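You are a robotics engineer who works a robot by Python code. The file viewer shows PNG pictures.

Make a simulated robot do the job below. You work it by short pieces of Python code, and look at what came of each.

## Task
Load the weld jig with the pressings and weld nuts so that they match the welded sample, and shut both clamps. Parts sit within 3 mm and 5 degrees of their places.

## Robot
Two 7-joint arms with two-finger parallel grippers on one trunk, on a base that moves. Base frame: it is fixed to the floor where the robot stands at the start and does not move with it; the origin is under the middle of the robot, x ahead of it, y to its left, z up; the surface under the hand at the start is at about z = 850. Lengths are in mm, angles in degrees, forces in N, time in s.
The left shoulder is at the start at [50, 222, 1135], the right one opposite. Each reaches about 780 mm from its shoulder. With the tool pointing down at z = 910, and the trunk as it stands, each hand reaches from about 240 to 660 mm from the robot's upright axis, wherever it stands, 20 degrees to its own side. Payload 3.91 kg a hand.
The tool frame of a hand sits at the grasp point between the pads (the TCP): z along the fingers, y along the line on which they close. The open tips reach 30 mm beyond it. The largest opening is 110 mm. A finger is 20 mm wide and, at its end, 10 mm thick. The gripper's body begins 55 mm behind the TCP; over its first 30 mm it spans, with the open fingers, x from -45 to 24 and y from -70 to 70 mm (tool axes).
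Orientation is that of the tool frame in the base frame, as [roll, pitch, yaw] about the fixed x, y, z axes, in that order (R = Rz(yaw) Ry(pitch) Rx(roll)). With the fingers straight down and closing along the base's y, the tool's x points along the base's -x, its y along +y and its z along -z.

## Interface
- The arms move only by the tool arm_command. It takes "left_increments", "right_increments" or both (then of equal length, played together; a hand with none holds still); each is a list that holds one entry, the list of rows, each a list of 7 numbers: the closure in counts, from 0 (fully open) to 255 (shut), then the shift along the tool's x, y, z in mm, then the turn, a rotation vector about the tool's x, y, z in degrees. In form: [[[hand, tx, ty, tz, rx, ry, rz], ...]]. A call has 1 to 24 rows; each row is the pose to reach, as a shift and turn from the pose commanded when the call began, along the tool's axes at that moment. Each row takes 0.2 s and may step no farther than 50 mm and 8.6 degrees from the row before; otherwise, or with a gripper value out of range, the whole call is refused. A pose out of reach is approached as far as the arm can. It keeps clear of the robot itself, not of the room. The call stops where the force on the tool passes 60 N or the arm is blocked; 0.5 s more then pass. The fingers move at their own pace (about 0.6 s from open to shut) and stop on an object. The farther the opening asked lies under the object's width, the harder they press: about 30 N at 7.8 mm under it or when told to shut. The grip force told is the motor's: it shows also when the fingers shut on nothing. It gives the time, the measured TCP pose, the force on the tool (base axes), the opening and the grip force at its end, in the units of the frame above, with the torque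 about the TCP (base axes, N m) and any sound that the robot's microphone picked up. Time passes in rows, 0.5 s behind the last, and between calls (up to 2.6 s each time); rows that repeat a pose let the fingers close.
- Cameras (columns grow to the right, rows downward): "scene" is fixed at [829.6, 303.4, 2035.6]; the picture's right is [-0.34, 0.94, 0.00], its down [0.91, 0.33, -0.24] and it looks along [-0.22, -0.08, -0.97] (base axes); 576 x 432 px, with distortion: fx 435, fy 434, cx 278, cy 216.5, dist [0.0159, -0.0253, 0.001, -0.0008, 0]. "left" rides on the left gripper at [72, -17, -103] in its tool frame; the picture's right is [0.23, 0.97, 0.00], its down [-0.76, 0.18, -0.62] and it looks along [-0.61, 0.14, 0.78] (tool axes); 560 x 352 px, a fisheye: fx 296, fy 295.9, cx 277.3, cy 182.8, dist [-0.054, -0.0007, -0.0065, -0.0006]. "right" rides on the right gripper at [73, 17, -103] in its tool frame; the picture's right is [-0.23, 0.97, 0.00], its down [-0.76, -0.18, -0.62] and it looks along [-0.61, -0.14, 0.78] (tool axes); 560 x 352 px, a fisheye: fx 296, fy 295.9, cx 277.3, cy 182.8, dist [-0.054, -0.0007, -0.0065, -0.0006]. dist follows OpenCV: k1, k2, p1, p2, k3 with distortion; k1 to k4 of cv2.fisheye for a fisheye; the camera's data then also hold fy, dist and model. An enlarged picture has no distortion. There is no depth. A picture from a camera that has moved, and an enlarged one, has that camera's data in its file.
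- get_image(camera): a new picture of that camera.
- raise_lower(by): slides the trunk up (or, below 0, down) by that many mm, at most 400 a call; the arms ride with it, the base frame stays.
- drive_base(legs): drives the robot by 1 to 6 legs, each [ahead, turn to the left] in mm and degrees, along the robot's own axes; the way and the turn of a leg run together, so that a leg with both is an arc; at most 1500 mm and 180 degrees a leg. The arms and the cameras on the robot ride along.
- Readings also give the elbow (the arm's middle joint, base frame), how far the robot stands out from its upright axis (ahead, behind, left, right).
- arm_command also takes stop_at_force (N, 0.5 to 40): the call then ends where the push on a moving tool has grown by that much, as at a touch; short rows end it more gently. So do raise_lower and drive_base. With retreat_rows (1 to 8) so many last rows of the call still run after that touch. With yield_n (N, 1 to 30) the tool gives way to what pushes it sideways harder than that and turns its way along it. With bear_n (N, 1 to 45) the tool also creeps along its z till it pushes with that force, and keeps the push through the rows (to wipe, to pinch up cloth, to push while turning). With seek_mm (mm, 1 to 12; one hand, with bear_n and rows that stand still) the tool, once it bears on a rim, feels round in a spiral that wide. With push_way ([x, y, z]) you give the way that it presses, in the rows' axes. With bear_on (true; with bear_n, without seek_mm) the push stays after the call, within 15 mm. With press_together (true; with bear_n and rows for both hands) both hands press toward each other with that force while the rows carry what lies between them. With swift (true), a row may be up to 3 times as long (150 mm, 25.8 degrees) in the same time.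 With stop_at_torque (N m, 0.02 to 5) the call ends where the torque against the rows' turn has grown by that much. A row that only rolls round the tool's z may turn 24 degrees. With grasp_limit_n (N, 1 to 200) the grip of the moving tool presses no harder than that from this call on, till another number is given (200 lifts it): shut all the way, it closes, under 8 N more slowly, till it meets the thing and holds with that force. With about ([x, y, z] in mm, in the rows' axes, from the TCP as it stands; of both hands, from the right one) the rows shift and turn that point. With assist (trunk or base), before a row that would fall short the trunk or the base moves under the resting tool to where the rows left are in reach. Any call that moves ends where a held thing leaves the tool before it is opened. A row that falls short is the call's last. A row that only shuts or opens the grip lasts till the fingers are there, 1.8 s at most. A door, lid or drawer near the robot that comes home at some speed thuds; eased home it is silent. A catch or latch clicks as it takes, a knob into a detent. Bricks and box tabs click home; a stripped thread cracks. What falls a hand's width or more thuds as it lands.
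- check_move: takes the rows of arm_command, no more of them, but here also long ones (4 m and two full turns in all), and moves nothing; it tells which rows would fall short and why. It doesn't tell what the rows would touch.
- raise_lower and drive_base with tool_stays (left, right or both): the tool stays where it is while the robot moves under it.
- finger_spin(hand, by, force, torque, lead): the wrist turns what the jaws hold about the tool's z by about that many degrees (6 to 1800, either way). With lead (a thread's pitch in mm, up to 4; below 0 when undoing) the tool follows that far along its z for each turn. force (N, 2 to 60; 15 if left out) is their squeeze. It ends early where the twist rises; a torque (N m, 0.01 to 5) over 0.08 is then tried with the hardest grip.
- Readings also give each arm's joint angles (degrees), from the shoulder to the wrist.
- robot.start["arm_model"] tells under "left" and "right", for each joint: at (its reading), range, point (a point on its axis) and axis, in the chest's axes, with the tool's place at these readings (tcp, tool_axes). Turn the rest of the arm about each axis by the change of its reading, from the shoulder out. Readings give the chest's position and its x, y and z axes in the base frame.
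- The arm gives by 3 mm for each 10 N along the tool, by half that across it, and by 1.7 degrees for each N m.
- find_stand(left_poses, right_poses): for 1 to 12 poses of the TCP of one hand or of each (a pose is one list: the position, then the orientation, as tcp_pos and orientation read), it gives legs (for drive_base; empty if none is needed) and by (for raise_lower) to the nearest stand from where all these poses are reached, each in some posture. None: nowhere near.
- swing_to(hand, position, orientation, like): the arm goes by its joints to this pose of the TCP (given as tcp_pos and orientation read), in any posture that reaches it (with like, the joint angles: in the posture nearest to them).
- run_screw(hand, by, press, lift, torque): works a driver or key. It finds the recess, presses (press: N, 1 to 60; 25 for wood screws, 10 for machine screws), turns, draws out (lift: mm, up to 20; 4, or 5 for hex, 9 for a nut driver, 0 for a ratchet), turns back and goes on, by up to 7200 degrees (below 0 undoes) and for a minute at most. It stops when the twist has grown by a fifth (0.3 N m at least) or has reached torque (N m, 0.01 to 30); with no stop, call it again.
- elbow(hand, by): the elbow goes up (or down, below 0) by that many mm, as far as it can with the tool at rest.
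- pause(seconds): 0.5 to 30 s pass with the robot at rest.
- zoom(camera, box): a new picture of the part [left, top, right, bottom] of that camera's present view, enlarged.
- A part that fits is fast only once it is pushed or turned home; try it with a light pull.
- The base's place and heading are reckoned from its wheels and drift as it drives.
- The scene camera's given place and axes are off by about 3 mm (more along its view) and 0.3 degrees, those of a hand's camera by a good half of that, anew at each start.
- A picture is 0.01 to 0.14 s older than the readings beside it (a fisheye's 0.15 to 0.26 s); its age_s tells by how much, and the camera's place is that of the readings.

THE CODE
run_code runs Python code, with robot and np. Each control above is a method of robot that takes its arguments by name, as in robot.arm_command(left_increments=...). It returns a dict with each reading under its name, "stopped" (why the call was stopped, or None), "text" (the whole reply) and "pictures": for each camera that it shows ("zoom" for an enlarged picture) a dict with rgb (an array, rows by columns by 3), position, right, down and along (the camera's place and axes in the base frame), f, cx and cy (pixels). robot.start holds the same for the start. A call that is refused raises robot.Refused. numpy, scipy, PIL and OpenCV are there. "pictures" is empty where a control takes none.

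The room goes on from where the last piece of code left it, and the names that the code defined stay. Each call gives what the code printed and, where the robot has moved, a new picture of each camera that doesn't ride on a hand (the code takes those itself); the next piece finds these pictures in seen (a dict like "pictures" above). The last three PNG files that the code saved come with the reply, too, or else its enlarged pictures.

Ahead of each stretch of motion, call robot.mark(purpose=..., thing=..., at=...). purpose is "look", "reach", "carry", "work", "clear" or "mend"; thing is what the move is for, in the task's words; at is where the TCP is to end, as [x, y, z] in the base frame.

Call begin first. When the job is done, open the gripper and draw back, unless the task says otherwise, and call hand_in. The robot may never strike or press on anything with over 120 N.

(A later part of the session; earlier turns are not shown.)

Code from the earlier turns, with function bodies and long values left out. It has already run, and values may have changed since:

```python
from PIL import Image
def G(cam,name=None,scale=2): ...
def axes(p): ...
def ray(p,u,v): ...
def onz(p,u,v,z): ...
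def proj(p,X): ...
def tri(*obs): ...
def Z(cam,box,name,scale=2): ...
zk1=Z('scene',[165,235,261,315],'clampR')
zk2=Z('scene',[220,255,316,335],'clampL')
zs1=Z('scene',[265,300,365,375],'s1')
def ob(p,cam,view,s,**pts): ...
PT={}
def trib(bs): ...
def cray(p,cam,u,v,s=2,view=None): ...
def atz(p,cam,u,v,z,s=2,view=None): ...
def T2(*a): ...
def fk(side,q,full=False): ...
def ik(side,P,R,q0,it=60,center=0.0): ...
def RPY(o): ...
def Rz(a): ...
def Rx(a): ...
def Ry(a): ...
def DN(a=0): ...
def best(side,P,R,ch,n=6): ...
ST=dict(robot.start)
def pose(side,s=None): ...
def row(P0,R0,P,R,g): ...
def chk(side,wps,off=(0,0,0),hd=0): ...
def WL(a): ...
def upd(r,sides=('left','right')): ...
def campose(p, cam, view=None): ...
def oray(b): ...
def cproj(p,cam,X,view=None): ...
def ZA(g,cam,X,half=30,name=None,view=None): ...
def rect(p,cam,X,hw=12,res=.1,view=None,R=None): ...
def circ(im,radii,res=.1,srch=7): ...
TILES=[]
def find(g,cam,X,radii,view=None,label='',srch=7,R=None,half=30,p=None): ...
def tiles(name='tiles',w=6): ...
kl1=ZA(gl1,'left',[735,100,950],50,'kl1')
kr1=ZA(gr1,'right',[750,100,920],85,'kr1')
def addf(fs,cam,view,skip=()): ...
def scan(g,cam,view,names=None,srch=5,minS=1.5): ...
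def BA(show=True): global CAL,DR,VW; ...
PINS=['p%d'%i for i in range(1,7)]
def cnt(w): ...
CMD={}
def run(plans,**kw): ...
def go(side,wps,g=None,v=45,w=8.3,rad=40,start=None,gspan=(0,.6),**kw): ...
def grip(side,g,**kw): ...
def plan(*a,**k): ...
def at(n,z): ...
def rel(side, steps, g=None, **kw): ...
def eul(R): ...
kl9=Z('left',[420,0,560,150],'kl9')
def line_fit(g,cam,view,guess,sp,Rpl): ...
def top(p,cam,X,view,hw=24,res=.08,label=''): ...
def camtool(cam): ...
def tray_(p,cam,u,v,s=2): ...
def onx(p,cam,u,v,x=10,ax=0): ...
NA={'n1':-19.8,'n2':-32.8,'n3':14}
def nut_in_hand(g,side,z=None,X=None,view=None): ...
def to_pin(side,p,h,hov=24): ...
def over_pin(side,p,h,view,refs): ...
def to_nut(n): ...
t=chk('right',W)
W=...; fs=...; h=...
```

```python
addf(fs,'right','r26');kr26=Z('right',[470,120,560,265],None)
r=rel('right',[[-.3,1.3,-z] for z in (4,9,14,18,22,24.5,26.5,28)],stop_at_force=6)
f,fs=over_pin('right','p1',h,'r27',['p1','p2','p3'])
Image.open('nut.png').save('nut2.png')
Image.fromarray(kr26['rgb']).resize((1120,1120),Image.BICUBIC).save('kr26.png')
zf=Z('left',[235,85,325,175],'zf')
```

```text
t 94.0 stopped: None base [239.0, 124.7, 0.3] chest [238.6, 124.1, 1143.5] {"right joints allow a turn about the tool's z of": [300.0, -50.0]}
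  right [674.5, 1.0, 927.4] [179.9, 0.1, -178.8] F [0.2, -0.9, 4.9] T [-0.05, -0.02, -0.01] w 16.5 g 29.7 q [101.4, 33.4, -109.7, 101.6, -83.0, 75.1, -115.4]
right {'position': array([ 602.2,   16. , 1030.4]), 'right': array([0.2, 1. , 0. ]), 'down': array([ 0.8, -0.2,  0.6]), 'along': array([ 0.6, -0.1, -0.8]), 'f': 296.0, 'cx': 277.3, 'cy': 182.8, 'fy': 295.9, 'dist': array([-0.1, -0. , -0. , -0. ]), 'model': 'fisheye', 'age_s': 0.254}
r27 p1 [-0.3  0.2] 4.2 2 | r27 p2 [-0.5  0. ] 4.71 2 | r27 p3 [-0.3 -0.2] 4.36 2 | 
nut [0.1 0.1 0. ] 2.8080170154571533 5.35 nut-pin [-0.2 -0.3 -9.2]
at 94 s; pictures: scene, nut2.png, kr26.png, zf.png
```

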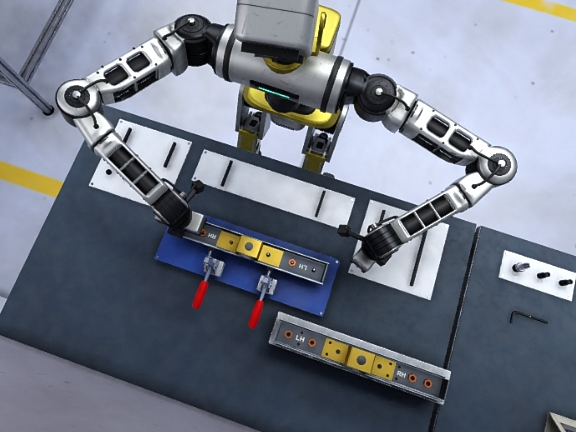

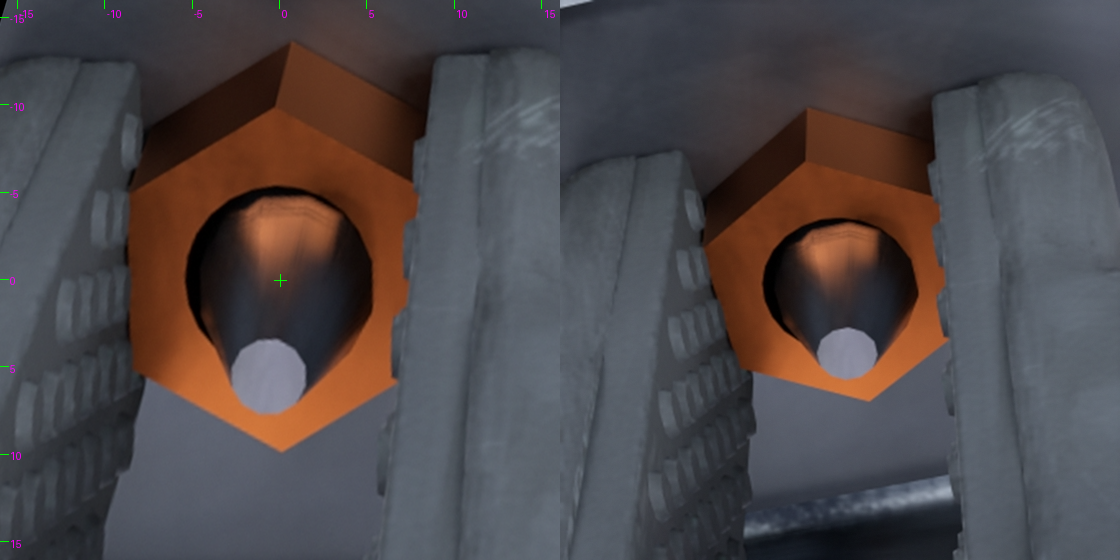

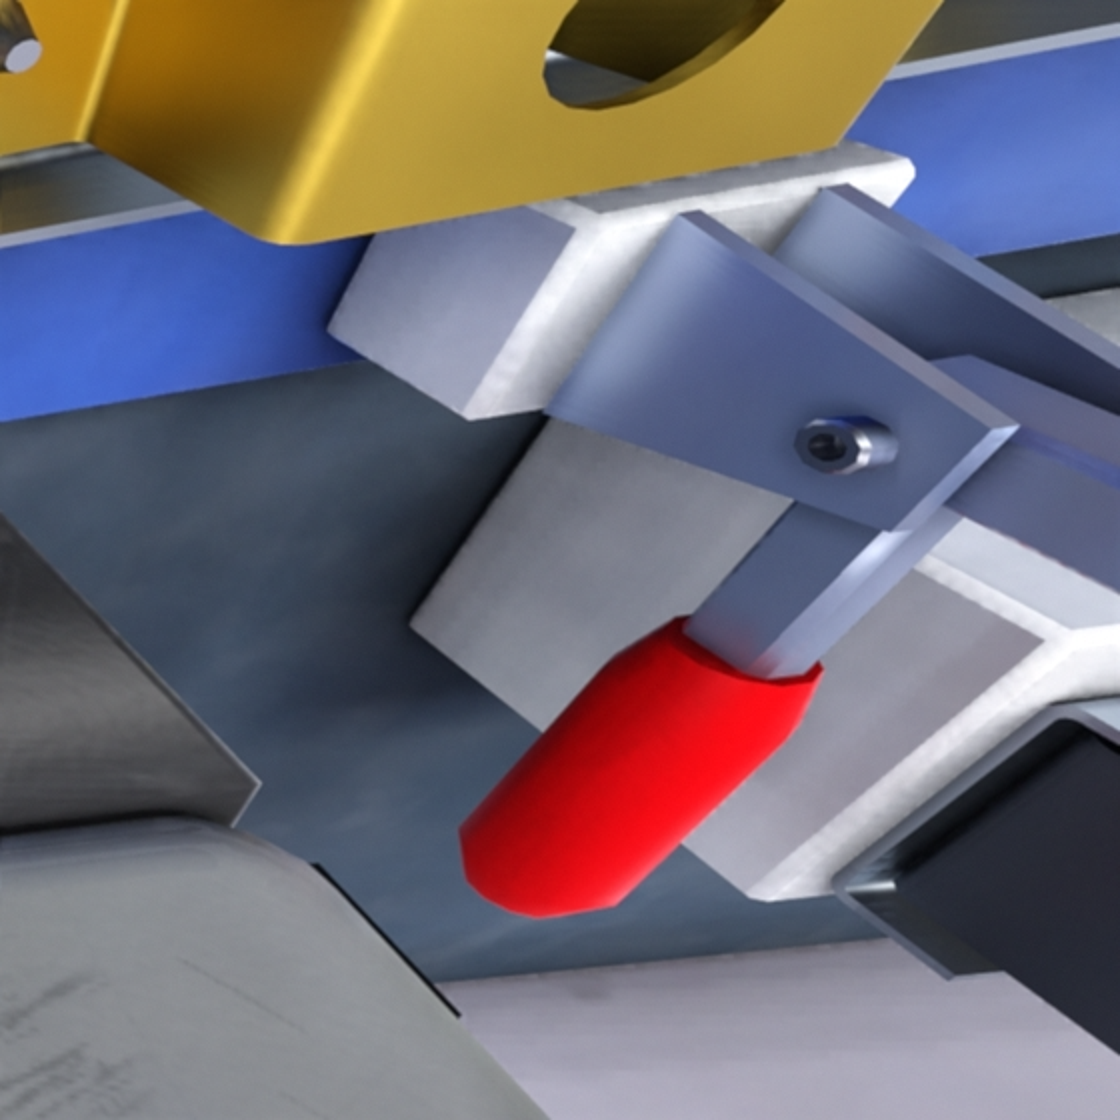

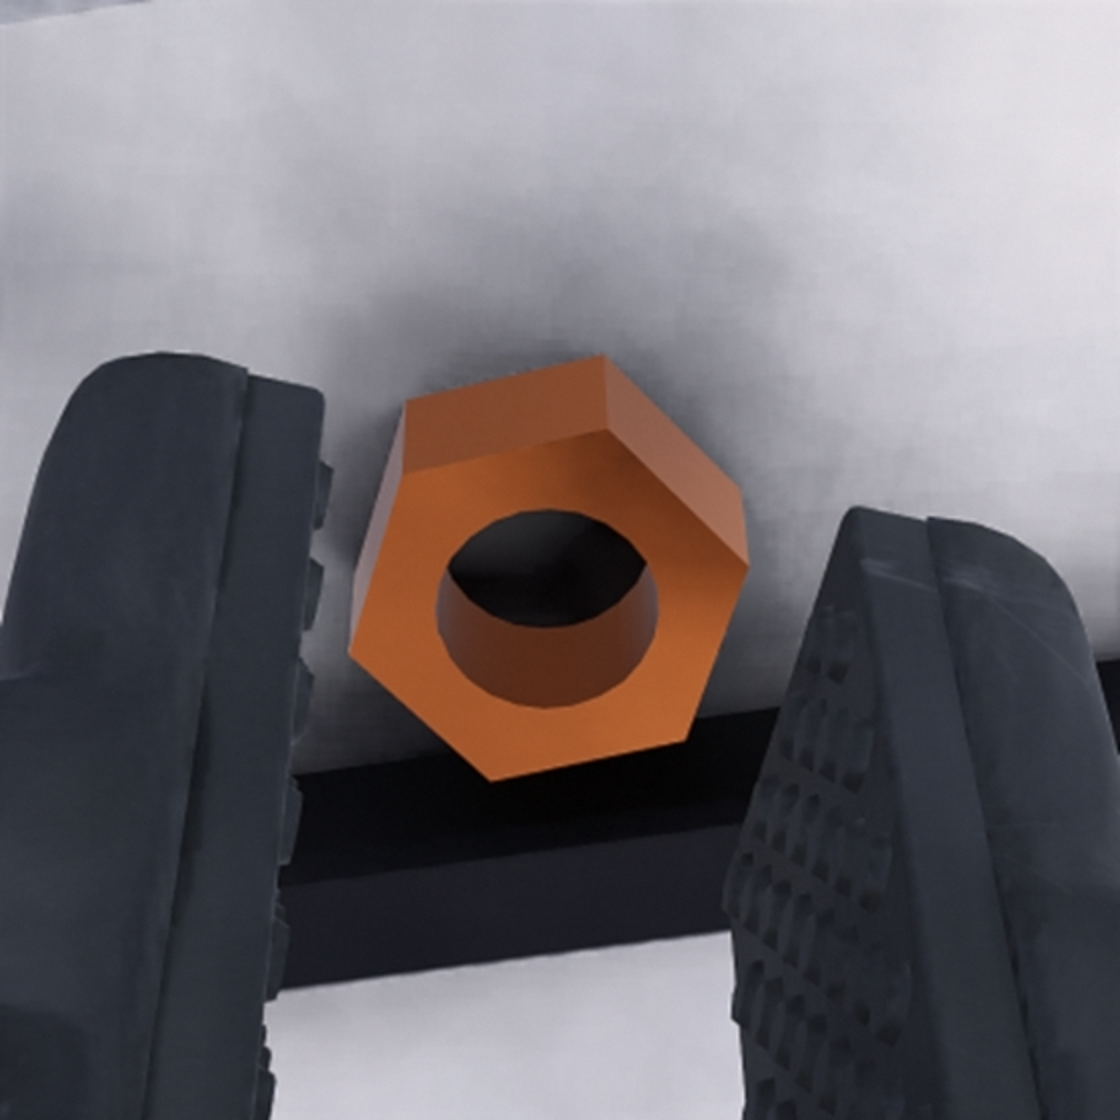

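```python
addf(fs,'right','r27');BA(['r26','r27']+PINS)
JC=(PT['p3']+PT['p4'])/2;d=PT['p6']-PT['p1'];JY=np.degrees(np.arctan2(-d[0],d[1]));RJ=Rz(JY);J0=np.r_[JC[:2],0];print(JC,JY)
def toJ(X): return RJ.T@(np.array(X)-J0)
def frJ(X): return RJ@np.array(X,float)+J0
def onJ(p,cam,u,v,view,y):
    o,d=cray(p,cam,u,v,2,view);o=toJ(o);d=RJ.T@d;return o+d*(y-o[1])/d[1]
def TJ(*a): X,e=T2(*a);return toJ(X),e
print('pivotR',TJ((kl1,'left',845,604,2,'l1'),(kr1,'right',601,616,2,'r1'),(zk1,'scene',620,342)))
print('pivotL-',TJ((kr26,'right',826,447,2,'r26'),(zk2,'scene',499,290)),'pivotL+',TJ((kl9,'left',510,921,2,'l9'),(zk2,'scene',619,331)))
print('arm top',TJ((kl1,'left',538,795,2,'l1'),(kr1,'right',555,852,2,'r1'),(zk1,'scene',503,274)))
print('pad',TJ((kl1,'left',453,678,2,'l1'),(kr1,'right',479,700,2,'r1')),TJ((kl1,'left',507,641,2,'l1'),(kr1,'right',477,662,2,'r1')))
for z in (930,935): print('handle ends',toJ(atz(zk1,'scene',382,795,z)),toJ(atz(zk2,'scene',394,795,z)),toJ(atz(zk2,'scene',364,735,z)),toJ(atz(zk2,'scene',458,765,z)))
print('kr26',[onJ(kr26,'right',*uv,'r26',74) for uv in [(686,617),(822,665),(605,665),(785,740),(460,828),(620,902)]])
print('kl9',[onJ(kl9,'left',*uv,'l9',74) for uv in [(730,678),(850,686),(800,560),(965,590),(1118,175),(1118,440)]])
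print('sample',TJ((zs1,'scene',165,140),(kl9,'left',610,485,2,'l9')),TJ((zs1,'scene',170,225),(kl9,'left',878,180,2,'l9')),toJ(atz(zs1,'scene',42,492,930)))
g=G('left','a');h,f=nut_in_hand(g,'left',X=PT['n4']);print('nut',h);TILES.clear()
o,M=camtool('left');Rc=axes(g).T@M;Pc=g['position']-Rc@o
for uv in [(322,390),(853,508),(724,895)]:
    oo,dd=cray(zf,'left',*uv);oo=Rc.T@(oo-Pc);dd=Rc.T@dd;print(oo+dd*(30-oo[2])/dd[2])
print(Pc,pose('left')[0],CMD['left'][0])
```

```text
rms 0.15 [('TLa', 's', 0.9), ('TCc', 'r0', 1.1), ('n4', 'r0', 0.8)] drift [1.19, -0.69, -0.0]
scene [0.77, -0.53, -2.5, 0.1, 0.24, 0.14]
left [-0.68, -0.45, -0.15, 0.05, 0.04, -0.02]
right [-0.08, 0.42, 0.89, -0.01, -0.05, 0.02]
r26 [0.49, 0.21, -0.52, -0.0, 0.02, -0.01]
r27 [-0.17, 0.3, 0.02, -0.01, -0.01, 0.01]
p1 [676.1   0.6 910.6]; p2 [675.4  38.7 910.7]; p3 [674.  118.8 910.7]; p4 [672.3 223.1 910.6]; p5 [671.1 289.2 910.7]; p6 [670.2 349.3 910.7]; 
[673.2 171.  910.7] 0.9717689766960517
pivotR (array([ 74.8, -59.5, 929.3]), [0.0, 0.4, 0.4])
pivotL- (array([ 75.1,  59.4, 928.8]), [0.1, 0.1]) pivotL+ (array([ 75.1,  88.9, 929.5]), [0.0, 0.0])
arm top (array([  75.3,  -74.5, 1013.4]), [0.6, 0.3, 0.4])
pad (array([  42.4,  -80.8, 1011.1]), [0.1, 0.1]) (array([ 42.8, -81.1, 996.8]), [0.1, 0.1])
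handle ends [189.7 -73.9 930. ] [190.3  74.5 930. ] [180.   63.6 930. ] [179.4  86.1 930. ]
handle ends [189.6 -73.  935. ] [190.2  74.8 935. ] [179.9  63.9 935. ] [179.3  86.3 935. ]
kr26 [array([120.7,  74. , 921.1]), array([115.,  74., 937.]), array([137.2,  74. , 917.1]), array([129.2,  74. , 940.4]), array([188.5,  74. , 916.6]), array([175.6,  74. , 941.1])]
kl9 [array([121.4,  74. , 918.2]), array([118.8,  74. , 939. ]), array([138.3,  74. , 913.1]), array([129.8,  74. , 942.1]), array([176.2,  74. , 913.7]), array([144.2,  74. , 943. ])]
sample (array([130.9, 127.4, 928.6]), [0.1, 0.1]) (array([147.2, 133.7, 948.5]), [0.6, 0.6]) [208.5 126.1 930. ]
left {'position': array([ 574.4,  391.6, 1010.1]), 'right': array([-1. ,  0.1,  0. ]), 'down': array([0.1, 0.8, 0.6]), 'along': array([ 0.1,  0.6, -0.8]), 'f': 296.0, 'cx': 277.3, 'cy': 182.8, 'fy': 295.9, 'dist': array([-0.1, -0. , -0. , -0. ]), 'model': 'fisheye', 'age_s': 0.208}
nut [-6.4  2.2 45.8]
[  9.9 -11.4  30. ]
[ 9.7 11.4 30. ]
[-10.3  11.3  30. ]
[584.8 464.6 906.6] [582.7 463.5 906.1] [582.2 462.7 908. ]
at 94 s; pictures: a.png
```

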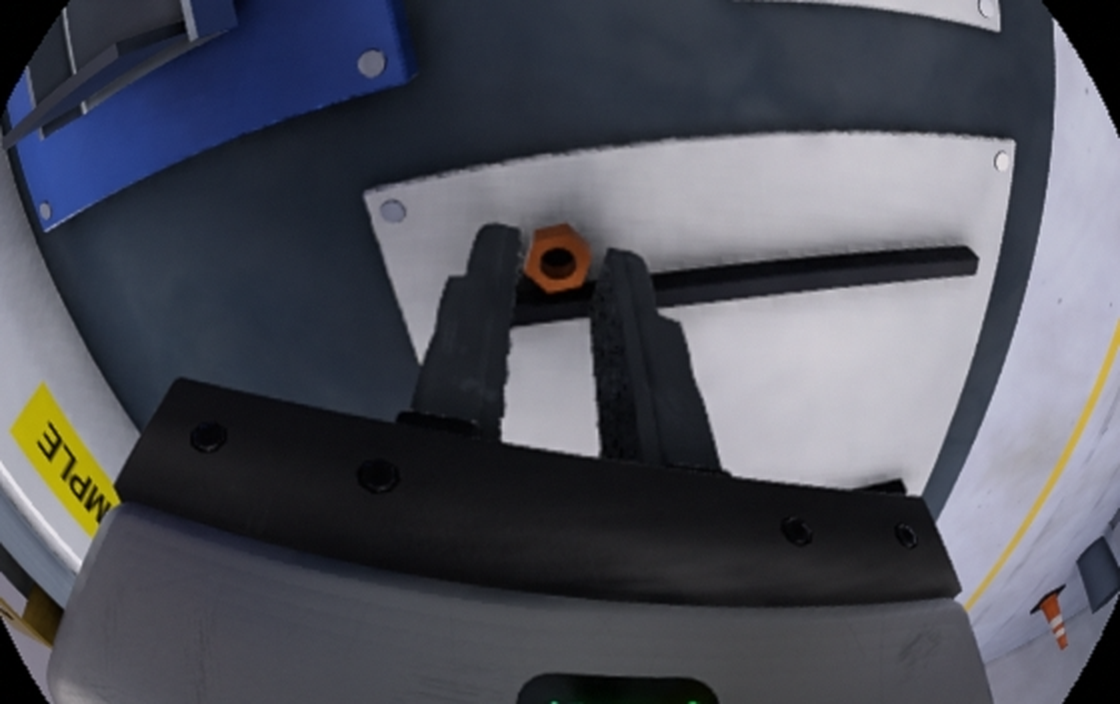

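```python
def clamp_pose(sy,phi,r=85,t0=5,t1=78):
    th=t0+(t1-t0)*phi/90;R=RJ@Ry(-th)@DN(0)
    C=frJ([75+r*np.cos(np.radians(phi)),74.2*sy,929.2+r*np.sin(np.radians(phi))])
    return C-R@[0,0,14],R
def boxpts(lo,hi,n=7): return np.stack(np.meshgrid(*[np.linspace(a,b,n) for a,b in zip(lo,hi)]),-1).reshape(-1,3)
def hand_pts(side,w):
    s=-1 if side=='left' else 1
    return np.vstack([boxpts([-10,w/2,-55],[10,w/2+15,30]),boxpts([-10,-w/2-15,-55],[10,-w/2,30]),boxpts([-30,-70,-115],[30,70,-55],11),boxpts([-45,-25,-100],[0,25,-55]),boxpts([62,17*s-16,-135],[100,17*s+16,-93])])
def clear(side,rows,boxes):
    m=1e9
    for (P0,R0,g0),(P1,R1,g) in zip(rows[:-1],rows[1:]):
        for t in (0,.25,.5,.75,1):
            X=(hand_pts(side,110*(1-g/255))@R1.T+P0+(P1-P0)*t-J0)@RJ
            for lo,hi in boxes: m=min(m,np.linalg.norm(np.maximum(0,np.maximum(lo-X,X-np.array(hi))),axis=1).min())
    return m
ARMS=[([42,y-8,995],[97,y+8,1014]) for y in (-74,74)]+[([62,y-16,888],[88,y+16,1000]) for y in (-74,74)]
P,R=CMD['right'];Pc0,Rc0=clamp_pose(-1,0);print(Pc0,Rc0[:,2])
W=[(P+[0,0,75],R),(Pc0+[-20,-30,125],Rc0),(Pc0+[-3,0,75],Rc0),(Pc0+[-3,0,40],Rc0)]
t=chk('right',W+[clamp_pose(-1,a) for a in (0,15,30,45,60,75,93)]);print(t)
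pl=plan('right',W,g=cnt(42),gspan=(.65,.9),rad=[30,45,20],start=(P,R));c=clear('right',pl[1],ARMS);print('clear',c)
if 'every row' in t and c>12:
    robot.mark(purpose='clear',thing='weld nut',at=W[0][0].tolist())
    r=grip('right',cnt(24))
    robot.mark(purpose='reach',thing='right clamp',at=Pc0.tolist())
    r=go('right',W,g=cnt(42),gspan=(.65,.9),rad=[30,45,20],start=(P,R))
    gr28=G('right')
```

```text
[833.2  99.5 943.1] [ 0.1  0.  -1. ]
every row is in reach
clear 21.495726654311756
t 95.0 stopped: None base [239.0, 124.7, 0.3] chest [239.0, 124.1, 1143.4] {'left_mean force': [0.09, -0.09, 0.13], 'right_mean force': [-0.12, -0.06, 0.18], "right joints allow a turn about the tool's z of": [300.0, -50.0]}
  right [674.5, 1.0, 927.4] [179.9, 0.0, -178.8] F [0.4, 0.4, -0.2] T [-0.02, -0.01, -0.01] w 24.2 g 0.1 q [101.4, 33.4, -109.6, 101.6, -82.9, 75.1, -115.5]
rows 11
t 97.5 stopped: None base [239.0, 124.7, 0.3] chest [239.0, 124.1, 1143.5] {"right joints allow a turn about the tool's z of": [320.0, -30.0]}
  right [830.0, 98.8, 984.2] [-180.0, 5.1, -178.9] F [-0.2, 0.6, 0.3] T [0.01, 0.03, -0.02] w 42.1 g 0.0 q [98.3, -0.6, -103.5, 41.3, -77.6, 83.5, -140.1]
right {'position': array([ 748.1,  114.3, 1081.7]), 'right': array([0.2, 1. , 0. ]), 'down': array([ 0.7, -0.2,  0.7]), 'along': array([ 0.7, -0.1, -0.7]), 'f': 296.0, 'cx': 277.3, 'cy': 182.8, 'fy': 295.9, 'dist': array([-0.1, -0. , -0. , -0. ]), 'model': 'fisheye', 'age_s': 0.242}
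at 98 s; pictures: scene, right.png
```

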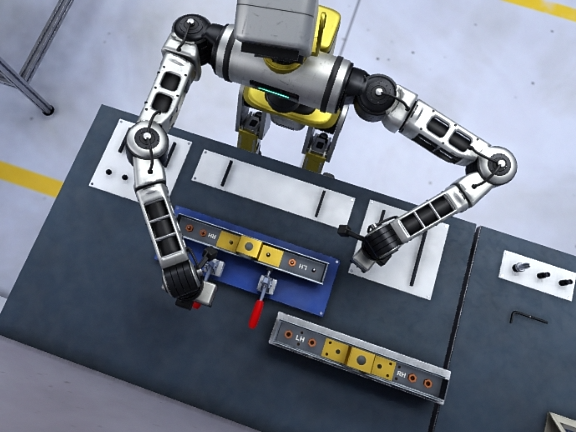

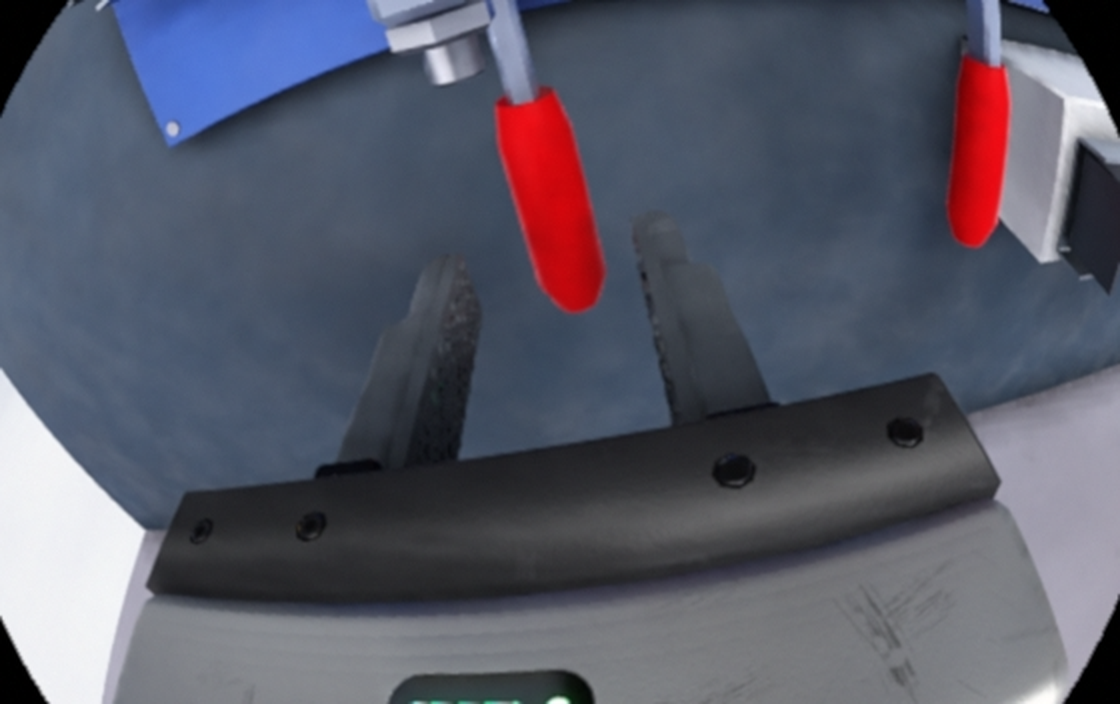

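```python
g=G('left','a');h,f=nut_in_hand(g,'left',X=PT['n4']);print('nut',h,f['s']);TILES.clear()
P,R=pose('left');dv=R@(h-[-7.3,.5,24.0]);print(dv)
robot.mark(purpose='reach',thing='weld nut',at=(P+dv).tolist())
r=rel('left',[[dv[0],dv[1],dv[2]*k] for k in (.2,.45,.68,.86,.97,1)],stop_at_force=5)
g=G('left');h,f=nut_in_hand(g,'left',X=PT['n4']);print('nut',h,f['s']);TILES.clear()
zf=Z('left',[235,95,325,185],'zf')
```

```text
left {'position': array([ 574.7,  391.5, 1009.9]), 'right': array([-1. ,  0.1,  0. ]), 'down': array([0.1, 0.8, 0.6]), 'along': array([ 0.1,  0.6, -0.8]), 'f': 296.0, 'cx': 277.3, 'cy': 182.8, 'fy': 295.9, 'dist': array([-0.1, -0. , -0. , -0. ]), 'model': 'fisheye', 'age_s': 0.229}
nut [-6.3  2.2 45.6] 3.5021448135375977
[ -2.   -0.4 -21.6]
t 98.9 stopped: None base [239.0, 124.7, 0.3] chest [239.0, 124.1, 1143.5] {"left joints allow a turn about the tool's z of": [100.0, -240.0]}
  left [583.1, 462.5, 884.1] [-180.0, -0.3, -111.3] F [-0.6, -0.4, 0.4] T [-0.02, -0.04, 0.02] w 21.0 g 0.0 q [72.1, 79.9, -84.7, 120.4, -98.7, 80.9, -70.4]
left {'position': array([573. , 390.6, 986.8]), 'right': array([-1. ,  0.1,  0. ]), 'down': array([0.1, 0.8, 0.6]), 'along': array([ 0.1,  0.6, -0.8]), 'f': 296.0, 'cx': 277.3, 'cy': 182.8, 'fy': 295.9, 'dist': array([-0.1, -0. , -0. , -0. ]), 'model': 'fisheye', 'age_s': 0.211}
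nut [-4.9  0.4 22.6] 3.7869620323181152
at 99 s; pictures: scene, a.png, left.png, zf.png
```

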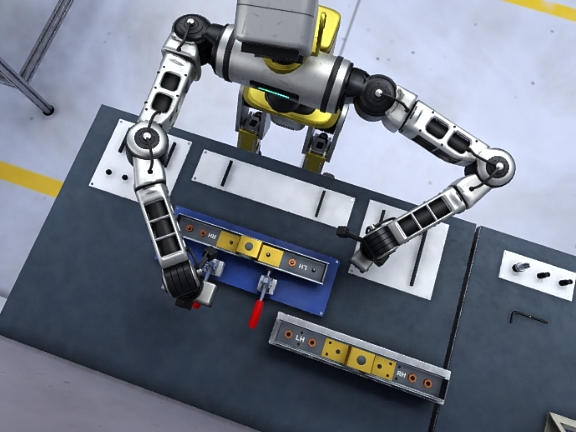

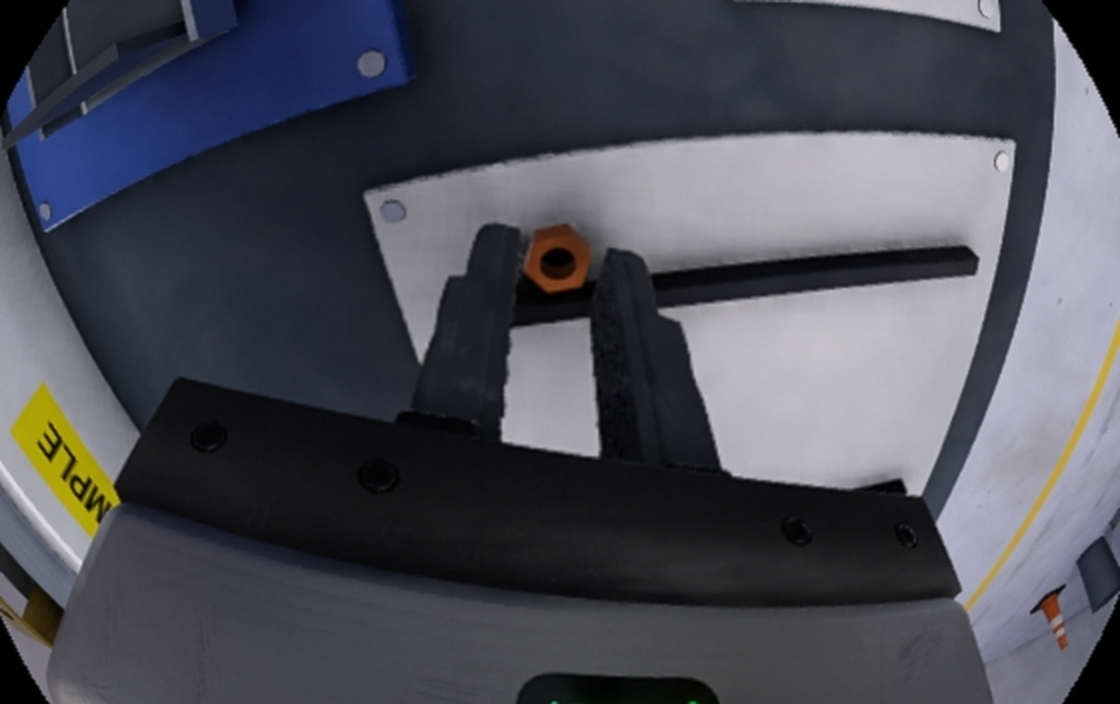

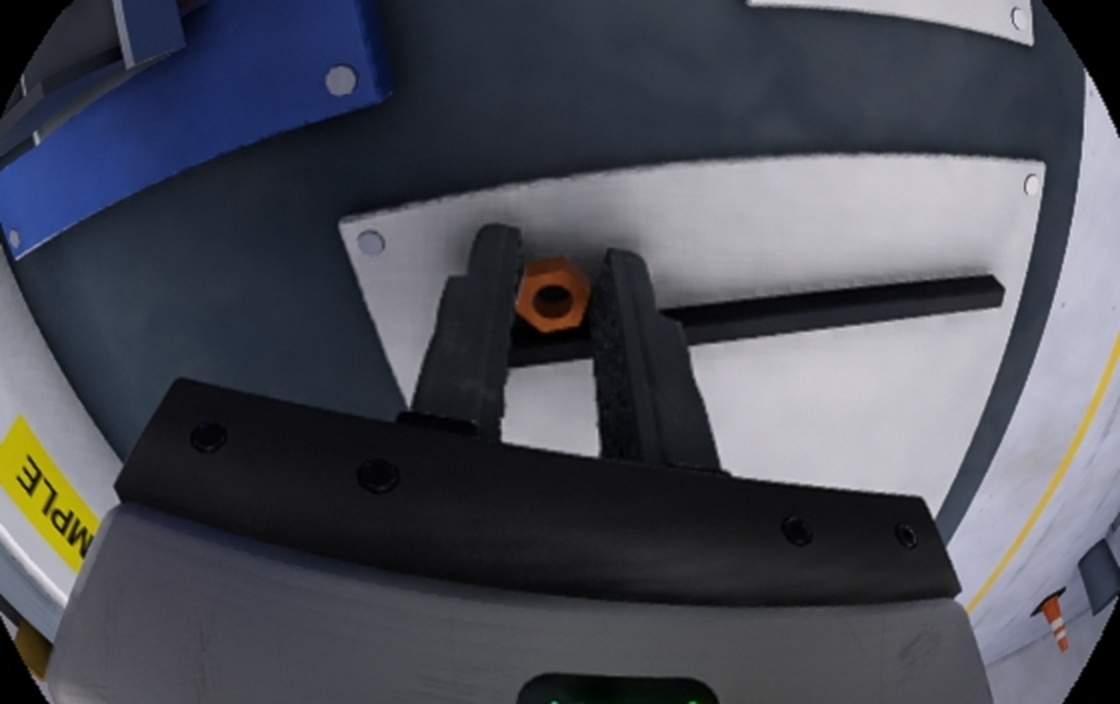

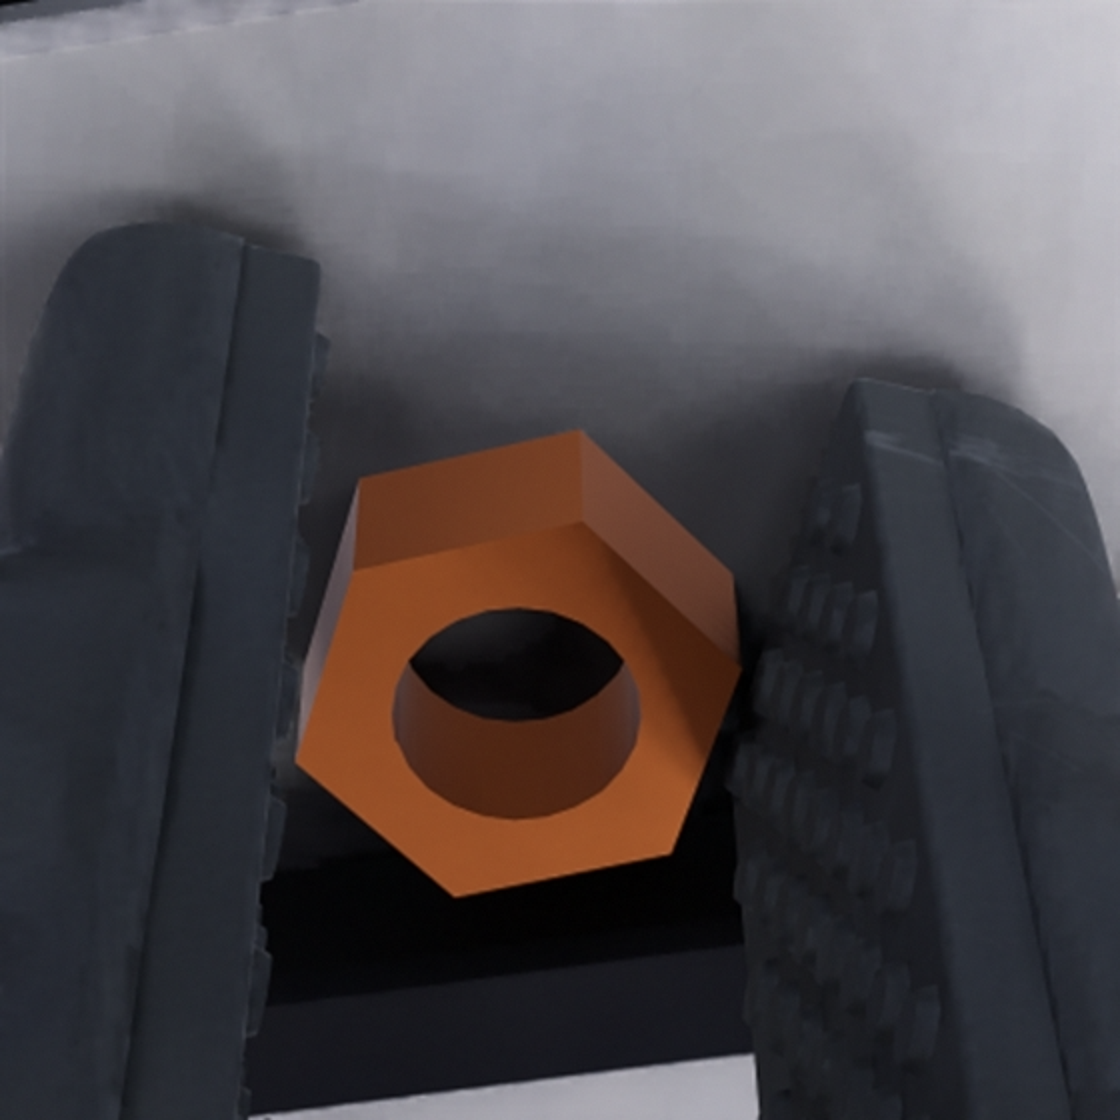

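```python
r=grip('left',255)
g=G('left','a');h,f=nut_in_hand(g,'left',X=PT['n4']);print(h,f['off'],f['s'],f['r'])
W,Pp=to_pin('left','p6',h);W[0]=(np.r_[W[0][0][:2],985],W[0][1]);W[1]=(np.r_[Pp[0]-2,Pp[1],1000],W[1][1])
t=chk('left',W+[(Pp,DN(1))]);print(t)
if 'every row' in t and 14<ST['left_gripper_width']<19 and h[0]>-9:
    robot.mark(purpose='carry',thing='weld nut',at=Pp.tolist())
    r=go('left',W,rad=[50,25],v=48)
    f,fs=over_pin('left','p6',h,'l29',['p4','p5','Jb'])
```

```text
t 99.5 stopped: None base [239.0, 124.7, 0.3] chest [239.0, 124.1, 1143.5] {'left_mean force': [-0.18, -0.16, -0.11], 'right_mean force': [-0.02, -0.46, 0.05], "left joints allow a turn about the tool's z of": [100.0, -240.0]}
  left [583.1, 462.5, 884.1] [-180.0, -0.3, -111.3] F [0.5, -0.4, 0.1] T [0.03, -0.01, 0.0] w 15.9 g 30.0 q [72.1, 79.9, -84.7, 120.4, -98.7, 80.9, -70.4]
left {'position': array([573. , 390.5, 986.8]), 'right': array([-1. ,  0.1,  0. ]), 'down': array([0.1, 0.8, 0.6]), 'along': array([ 0.1,  0.6, -0.8]), 'f': 296.0, 'cx': 277.3, 'cy': 182.8, 'fy': 295.9, 'dist': array([-0.1, -0. , -0. , -0. ]), 'model': 'fisheye', 'age_s': 0.209}
[-6.4 -0.1 22.6] [ 1.  -0.4  0. ] 3.6787188053131104 5.35
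every row is in reach
rows 15
t 102.7 stopped: None base [239.0, 124.7, 0.3] chest [239.0, 124.1, 1143.4] {"left joints allow a turn about the tool's z of": [40.0, -290.0]}
  left [662.8, 349.5, 948.6] [-180.0, 0.1, -179.0] F [0.5, 0.1, -0.3] T [0.0, 0.01, 0.0] w 15.9 g 29.6 q [80.3, 53.0, -78.7, 108.4, -94.5, 95.1, -124.4]
left {'position': array([ 591.4,  331.8, 1050.7]), 'right': array([-0.2,  1. ,  0. ]), 'down': array([0.8, 0.2, 0.6]), 'along': array([ 0.6,  0.2, -0.8]), 'f': 296.0, 'cx': 277.3, 'cy': 182.8, 'fy': 295.9, 'dist': array([-0.1, -0. , -0. , -0. ]), 'model': 'fisheye', 'age_s': 0.211}
l29 p4 [-1.5  2.8] 4.59 1.85 | l29 p5 [-1.3  1.1] 4.04 1.85 | l29 Jb [ 0.2 -1.5] 3.5 3.6 | 
nut [0.  0.1 0. ] 3.7901811599731445 5.35 nut-pin [-0.1  0.7 14.4]
at 103 s; pictures: scene, left.png, nut.png, tiles.png
```

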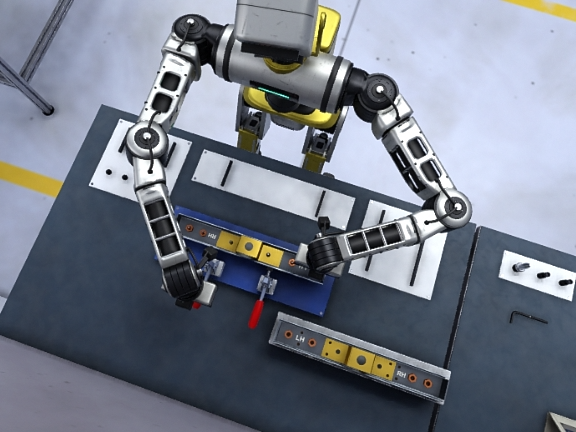

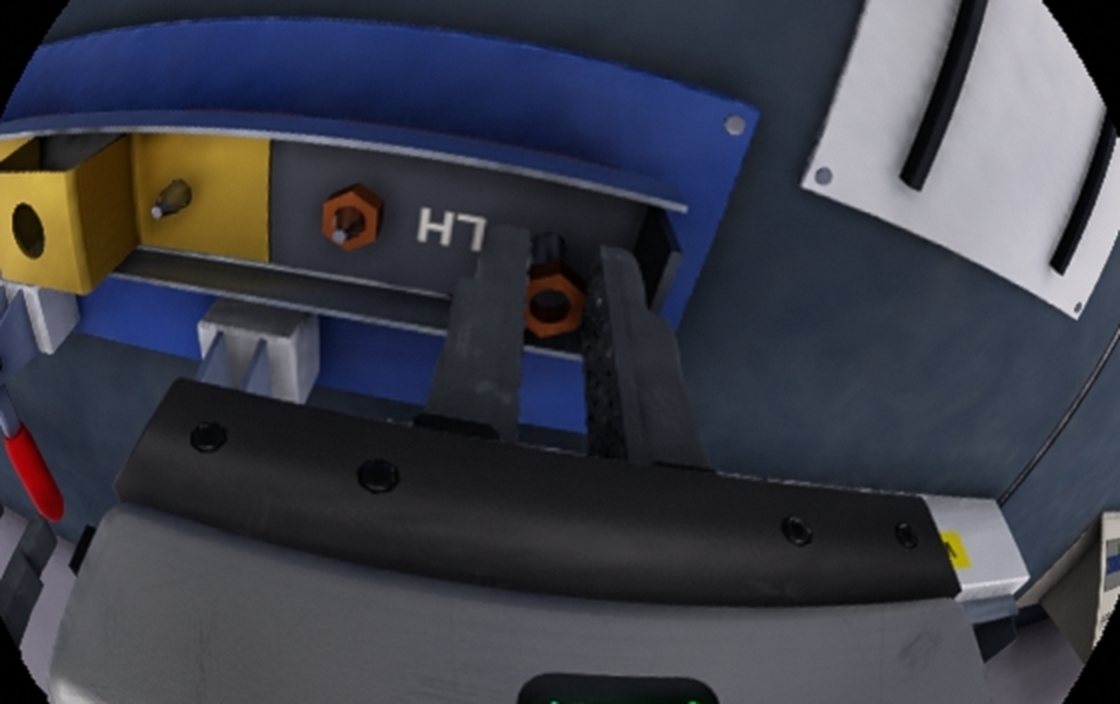

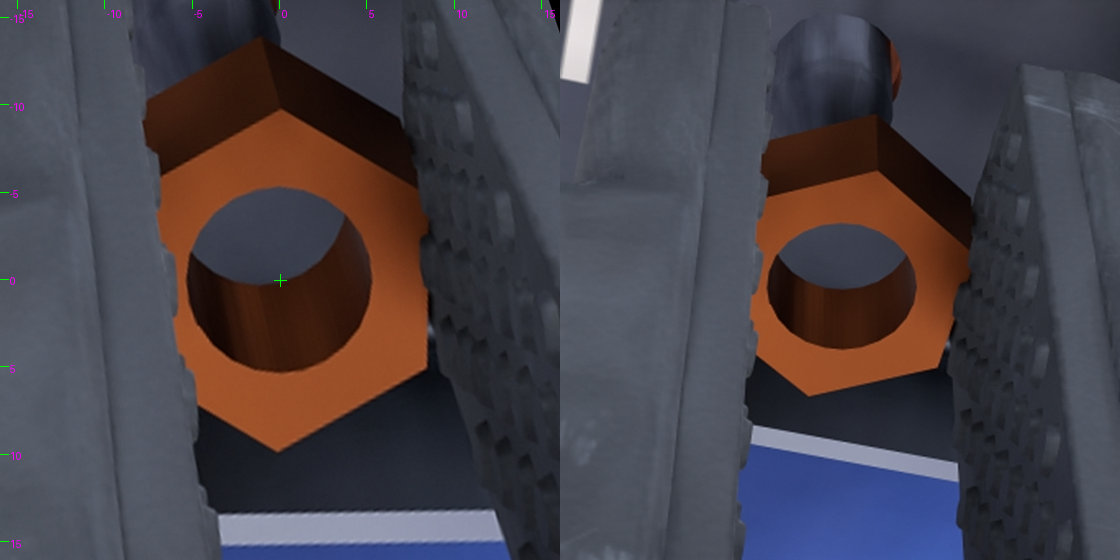

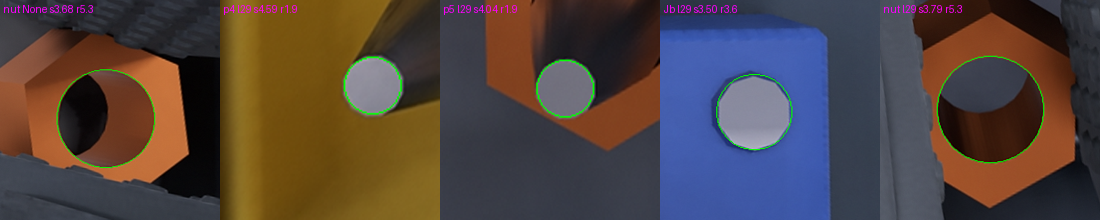

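```python
def resect(fs,cam,view):
    A=np.zeros((3,3));B=np.zeros(3)
    for n,q in fs.items():
        o,d=cray(q['p'],cam,*q['uv'],1,view);d/=np.linalg.norm(d);Q=np.eye(3)-np.outer(d,d);A+=Q;B+=Q@(PT[n]-o)
    return np.linalg.solve(A,B)
tt=resect(fs,'left','l29');e=f['X']+tt-PT['p6'];print(tt,e)
if np.linalg.norm(e[:2])<3:
    D=e[2]+9+1.5
    r=rel('left',[[-e[0],-e[1],-D*k] for k in (.15,.33,.5,.65,.78,.88,.95,1)],stop_at_force=6)
    f,fs=over_pin('left','p6',h,'l30',['p4','p5','p6','Jb']);print(f['X']+resect(fs,'left','l30')-PT['p6'])
```

```text
[-0.8  0.1  3.9] [-0.9  0.8 18.3]
t 104.9 stopped: stopped in row 8 (left hand): the force on the tool changed by as much as was asked; the commanded pose now lies on the row's line, as far along as the tool got base [239.0, 124.7, 0.3] chest [238.9, 124.1, 1143.3] {"left joints allow a turn about the tool's z of": [40.0, -300.0], 'stopped in row 8 (left hand)': "the force on the tool changed by as much as was asked; the commanded pose now lies on the row's line, as far along as the tool got"}
  left [662.3, 349.6, 925.5] [-180.0, 0.1, -179.0] F [-0.6, -0.7, -0.1] T [0.02, 0.0, -0.03] w 15.9 g 30.1 q [77.7, 52.8, -79.9, 107.9, -97.1, 92.5, -124.7]
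left {'position': array([ 591.6,  331. , 1028.3]), 'right': array([-0.2,  1. ,  0. ]), 'down': array([0.8, 0.2, 0.6]), 'along': array([ 0.6,  0.2, -0.8]), 'f': 296.0, 'cx': 277.3, 'cy': 182.8, 'fy': 295.9, 'dist': array([-0.1, -0. , -0. , -0. ]), 'model': 'fisheye', 'age_s': 0.22}
l30 p4 [ 0.  -0.8] 4.64 2 | l30 p5 [ 0.2 -0.5] 3.74 2 | l30 p6 [ 0.  -0.3] 4.49 2 | l30 Jb [-0.1 -0.3] 3.54 3.6 | 
nut [0. 0. 0.] 2.5024356842041016 5.35 nut-pin [-0.1 -0.2 -8.1]
[ 0.   0.3 -8.5]
at 105 s; pictures: scene, left.png, nut.png, tiles.png
```

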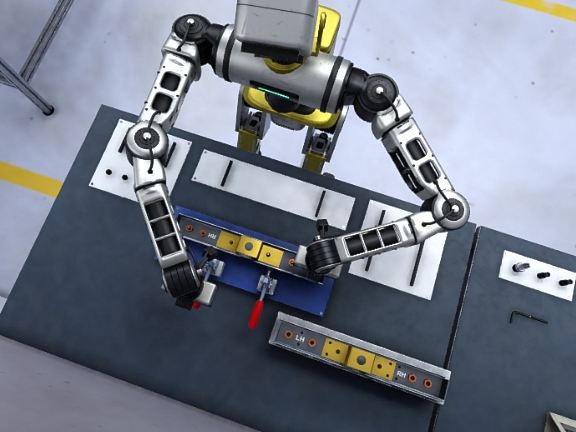

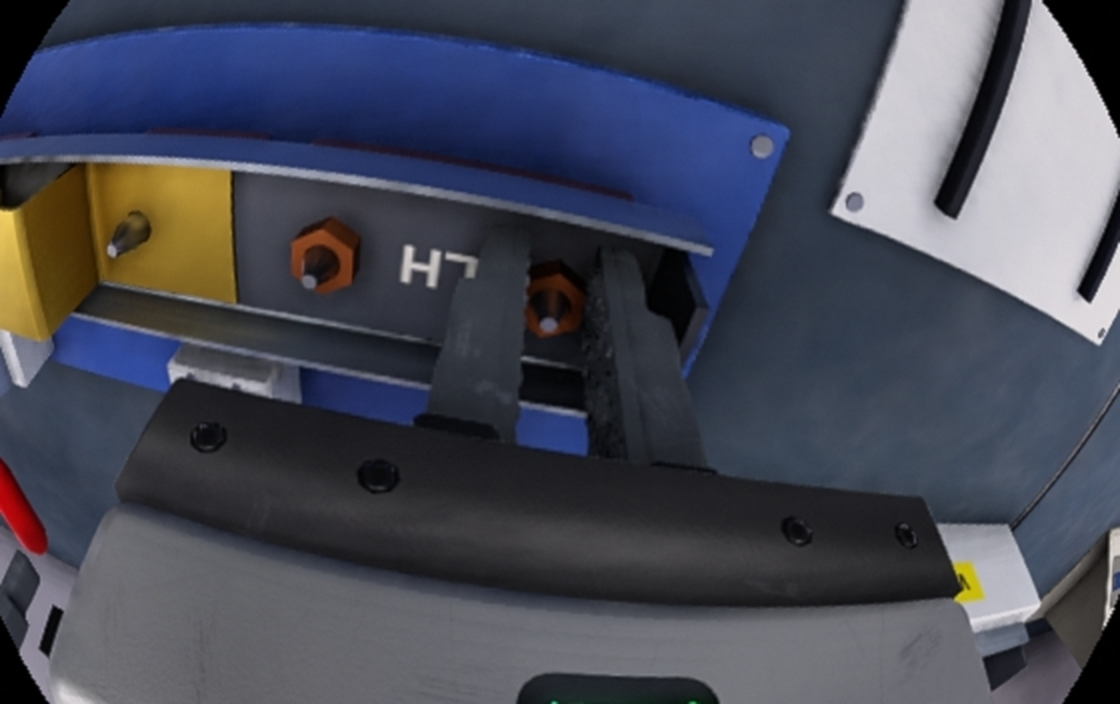

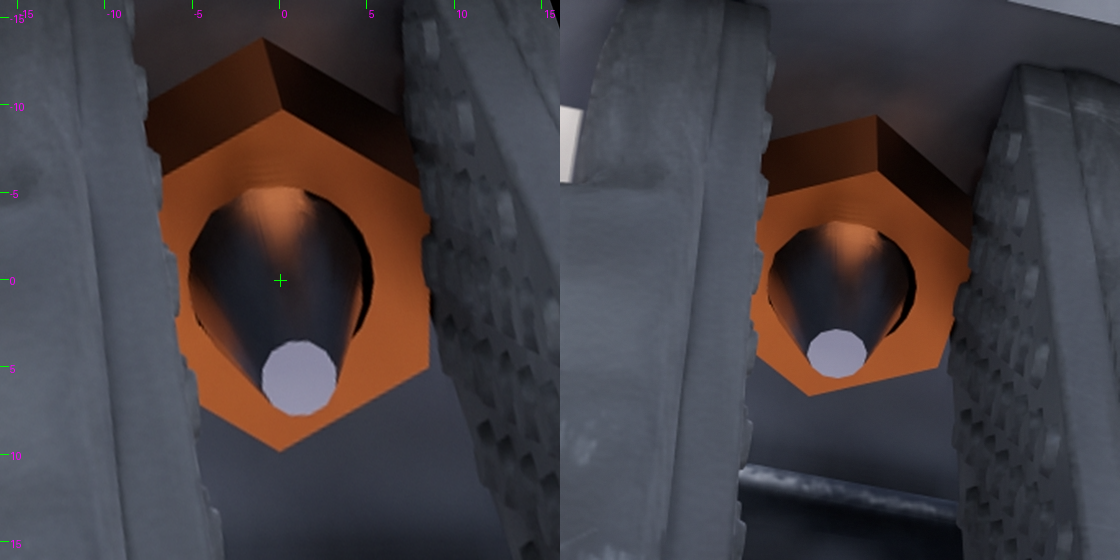

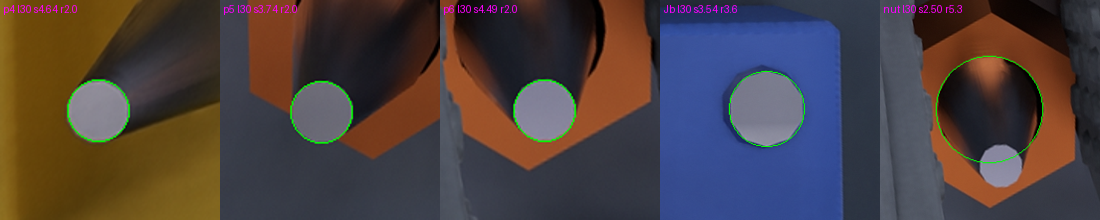

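```python
P,R=pose('left')
robot.mark(purpose='clear',thing='weld nut',at=[690,350,1045])
r=grip('left',cnt(21.5))
r=go('left',[(P+[0,0,70],R),([690,350,1045],R)],rad=25)
robot.mark(purpose='reach',thing='right clamp',at=Pc0.tolist())
r=go('right',[(Pc0,Rc0)])
gl31=G('left');gr31=G('right');zj31=Z('scene',[160,200,350,320],'jig')
```

```text
t 105.5 stopped: None base [239.0, 124.7, 0.3] chest [239.0, 124.2, 1143.4] {'left_mean force': [0.1, -0.33, 0.19], 'right_mean force': [-0.01, -0.04, -0.03], "left joints allow a turn about the tool's z of": [40.0, -300.0]}
  left [662.3, 349.7, 925.5] [-180.0, 0.1, -179.0] F [0.1, 1.2, 0.1] T [-0.01, -0.01, 0.0] w 21.2 g 0.1 q [77.7, 52.8, -79.9, 107.9, -97.1, 92.5, -124.7]
rows 7
t 107.2 stopped: None base [239.0, 124.7, 0.3] chest [239.0, 124.1, 1143.4] {"left joints allow a turn about the tool's z of": [40.0, -300.0]}
  left [691.2, 348.8, 1044.8] [-180.0, 0.0, -179.0] F [0.4, -0.4, 0.3] T [0.0, 0.0, 0.0] w 21.2 g 0.1 q [93.6, 47.8, -77.8, 98.2, -85.4, 104.4, -127.9]
rows 4
t 108.3 stopped: None base [239.0, 124.7, 0.3] chest [239.0, 124.1, 1143.4] {"right joints allow a turn about the tool's z of": [310.0, -30.0]}
  right [833.5, 98.8, 944.2] [-180.0, 5.1, -178.9] F [0.0, 0.1, -0.7] T [-0.03, 0.01, 0.01] w 42.1 g 0.0 q [94.1, -1.5, -104.7, 39.7, -79.2, 79.8, -140.7]
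left {'position': array([ 618.7,  332. , 1145.8]), 'right': array([-0.2,  1. ,  0. ]), 'down': array([0.8, 0.2, 0.6]), 'along': array([ 0.6,  0.2, -0.8]), 'f': 296.0, 'cx': 277.3, 'cy': 182.8, 'fy': 295.9, 'dist': array([-0.1, -0. , -0. , -0. ]), 'model': 'fisheye', 'age_s': 0.224}
right {'position': array([ 750.6,  113.1, 1040.8]), 'right': array([0.2, 1. , 0. ]), 'down': array([ 0.7, -0.2,  0.7]), 'along': array([ 0.7, -0.1, -0.7]), 'f': 296.0, 'cx': 277.3, 'cy': 182.8, 'fy': 295.9, 'dist': array([-0.1, -0. , -0. , -0. ]), 'model': 'fisheye', 'age_s': 0.237}
at 108 s; pictures: scene, left.png, right.png, jig.png
```

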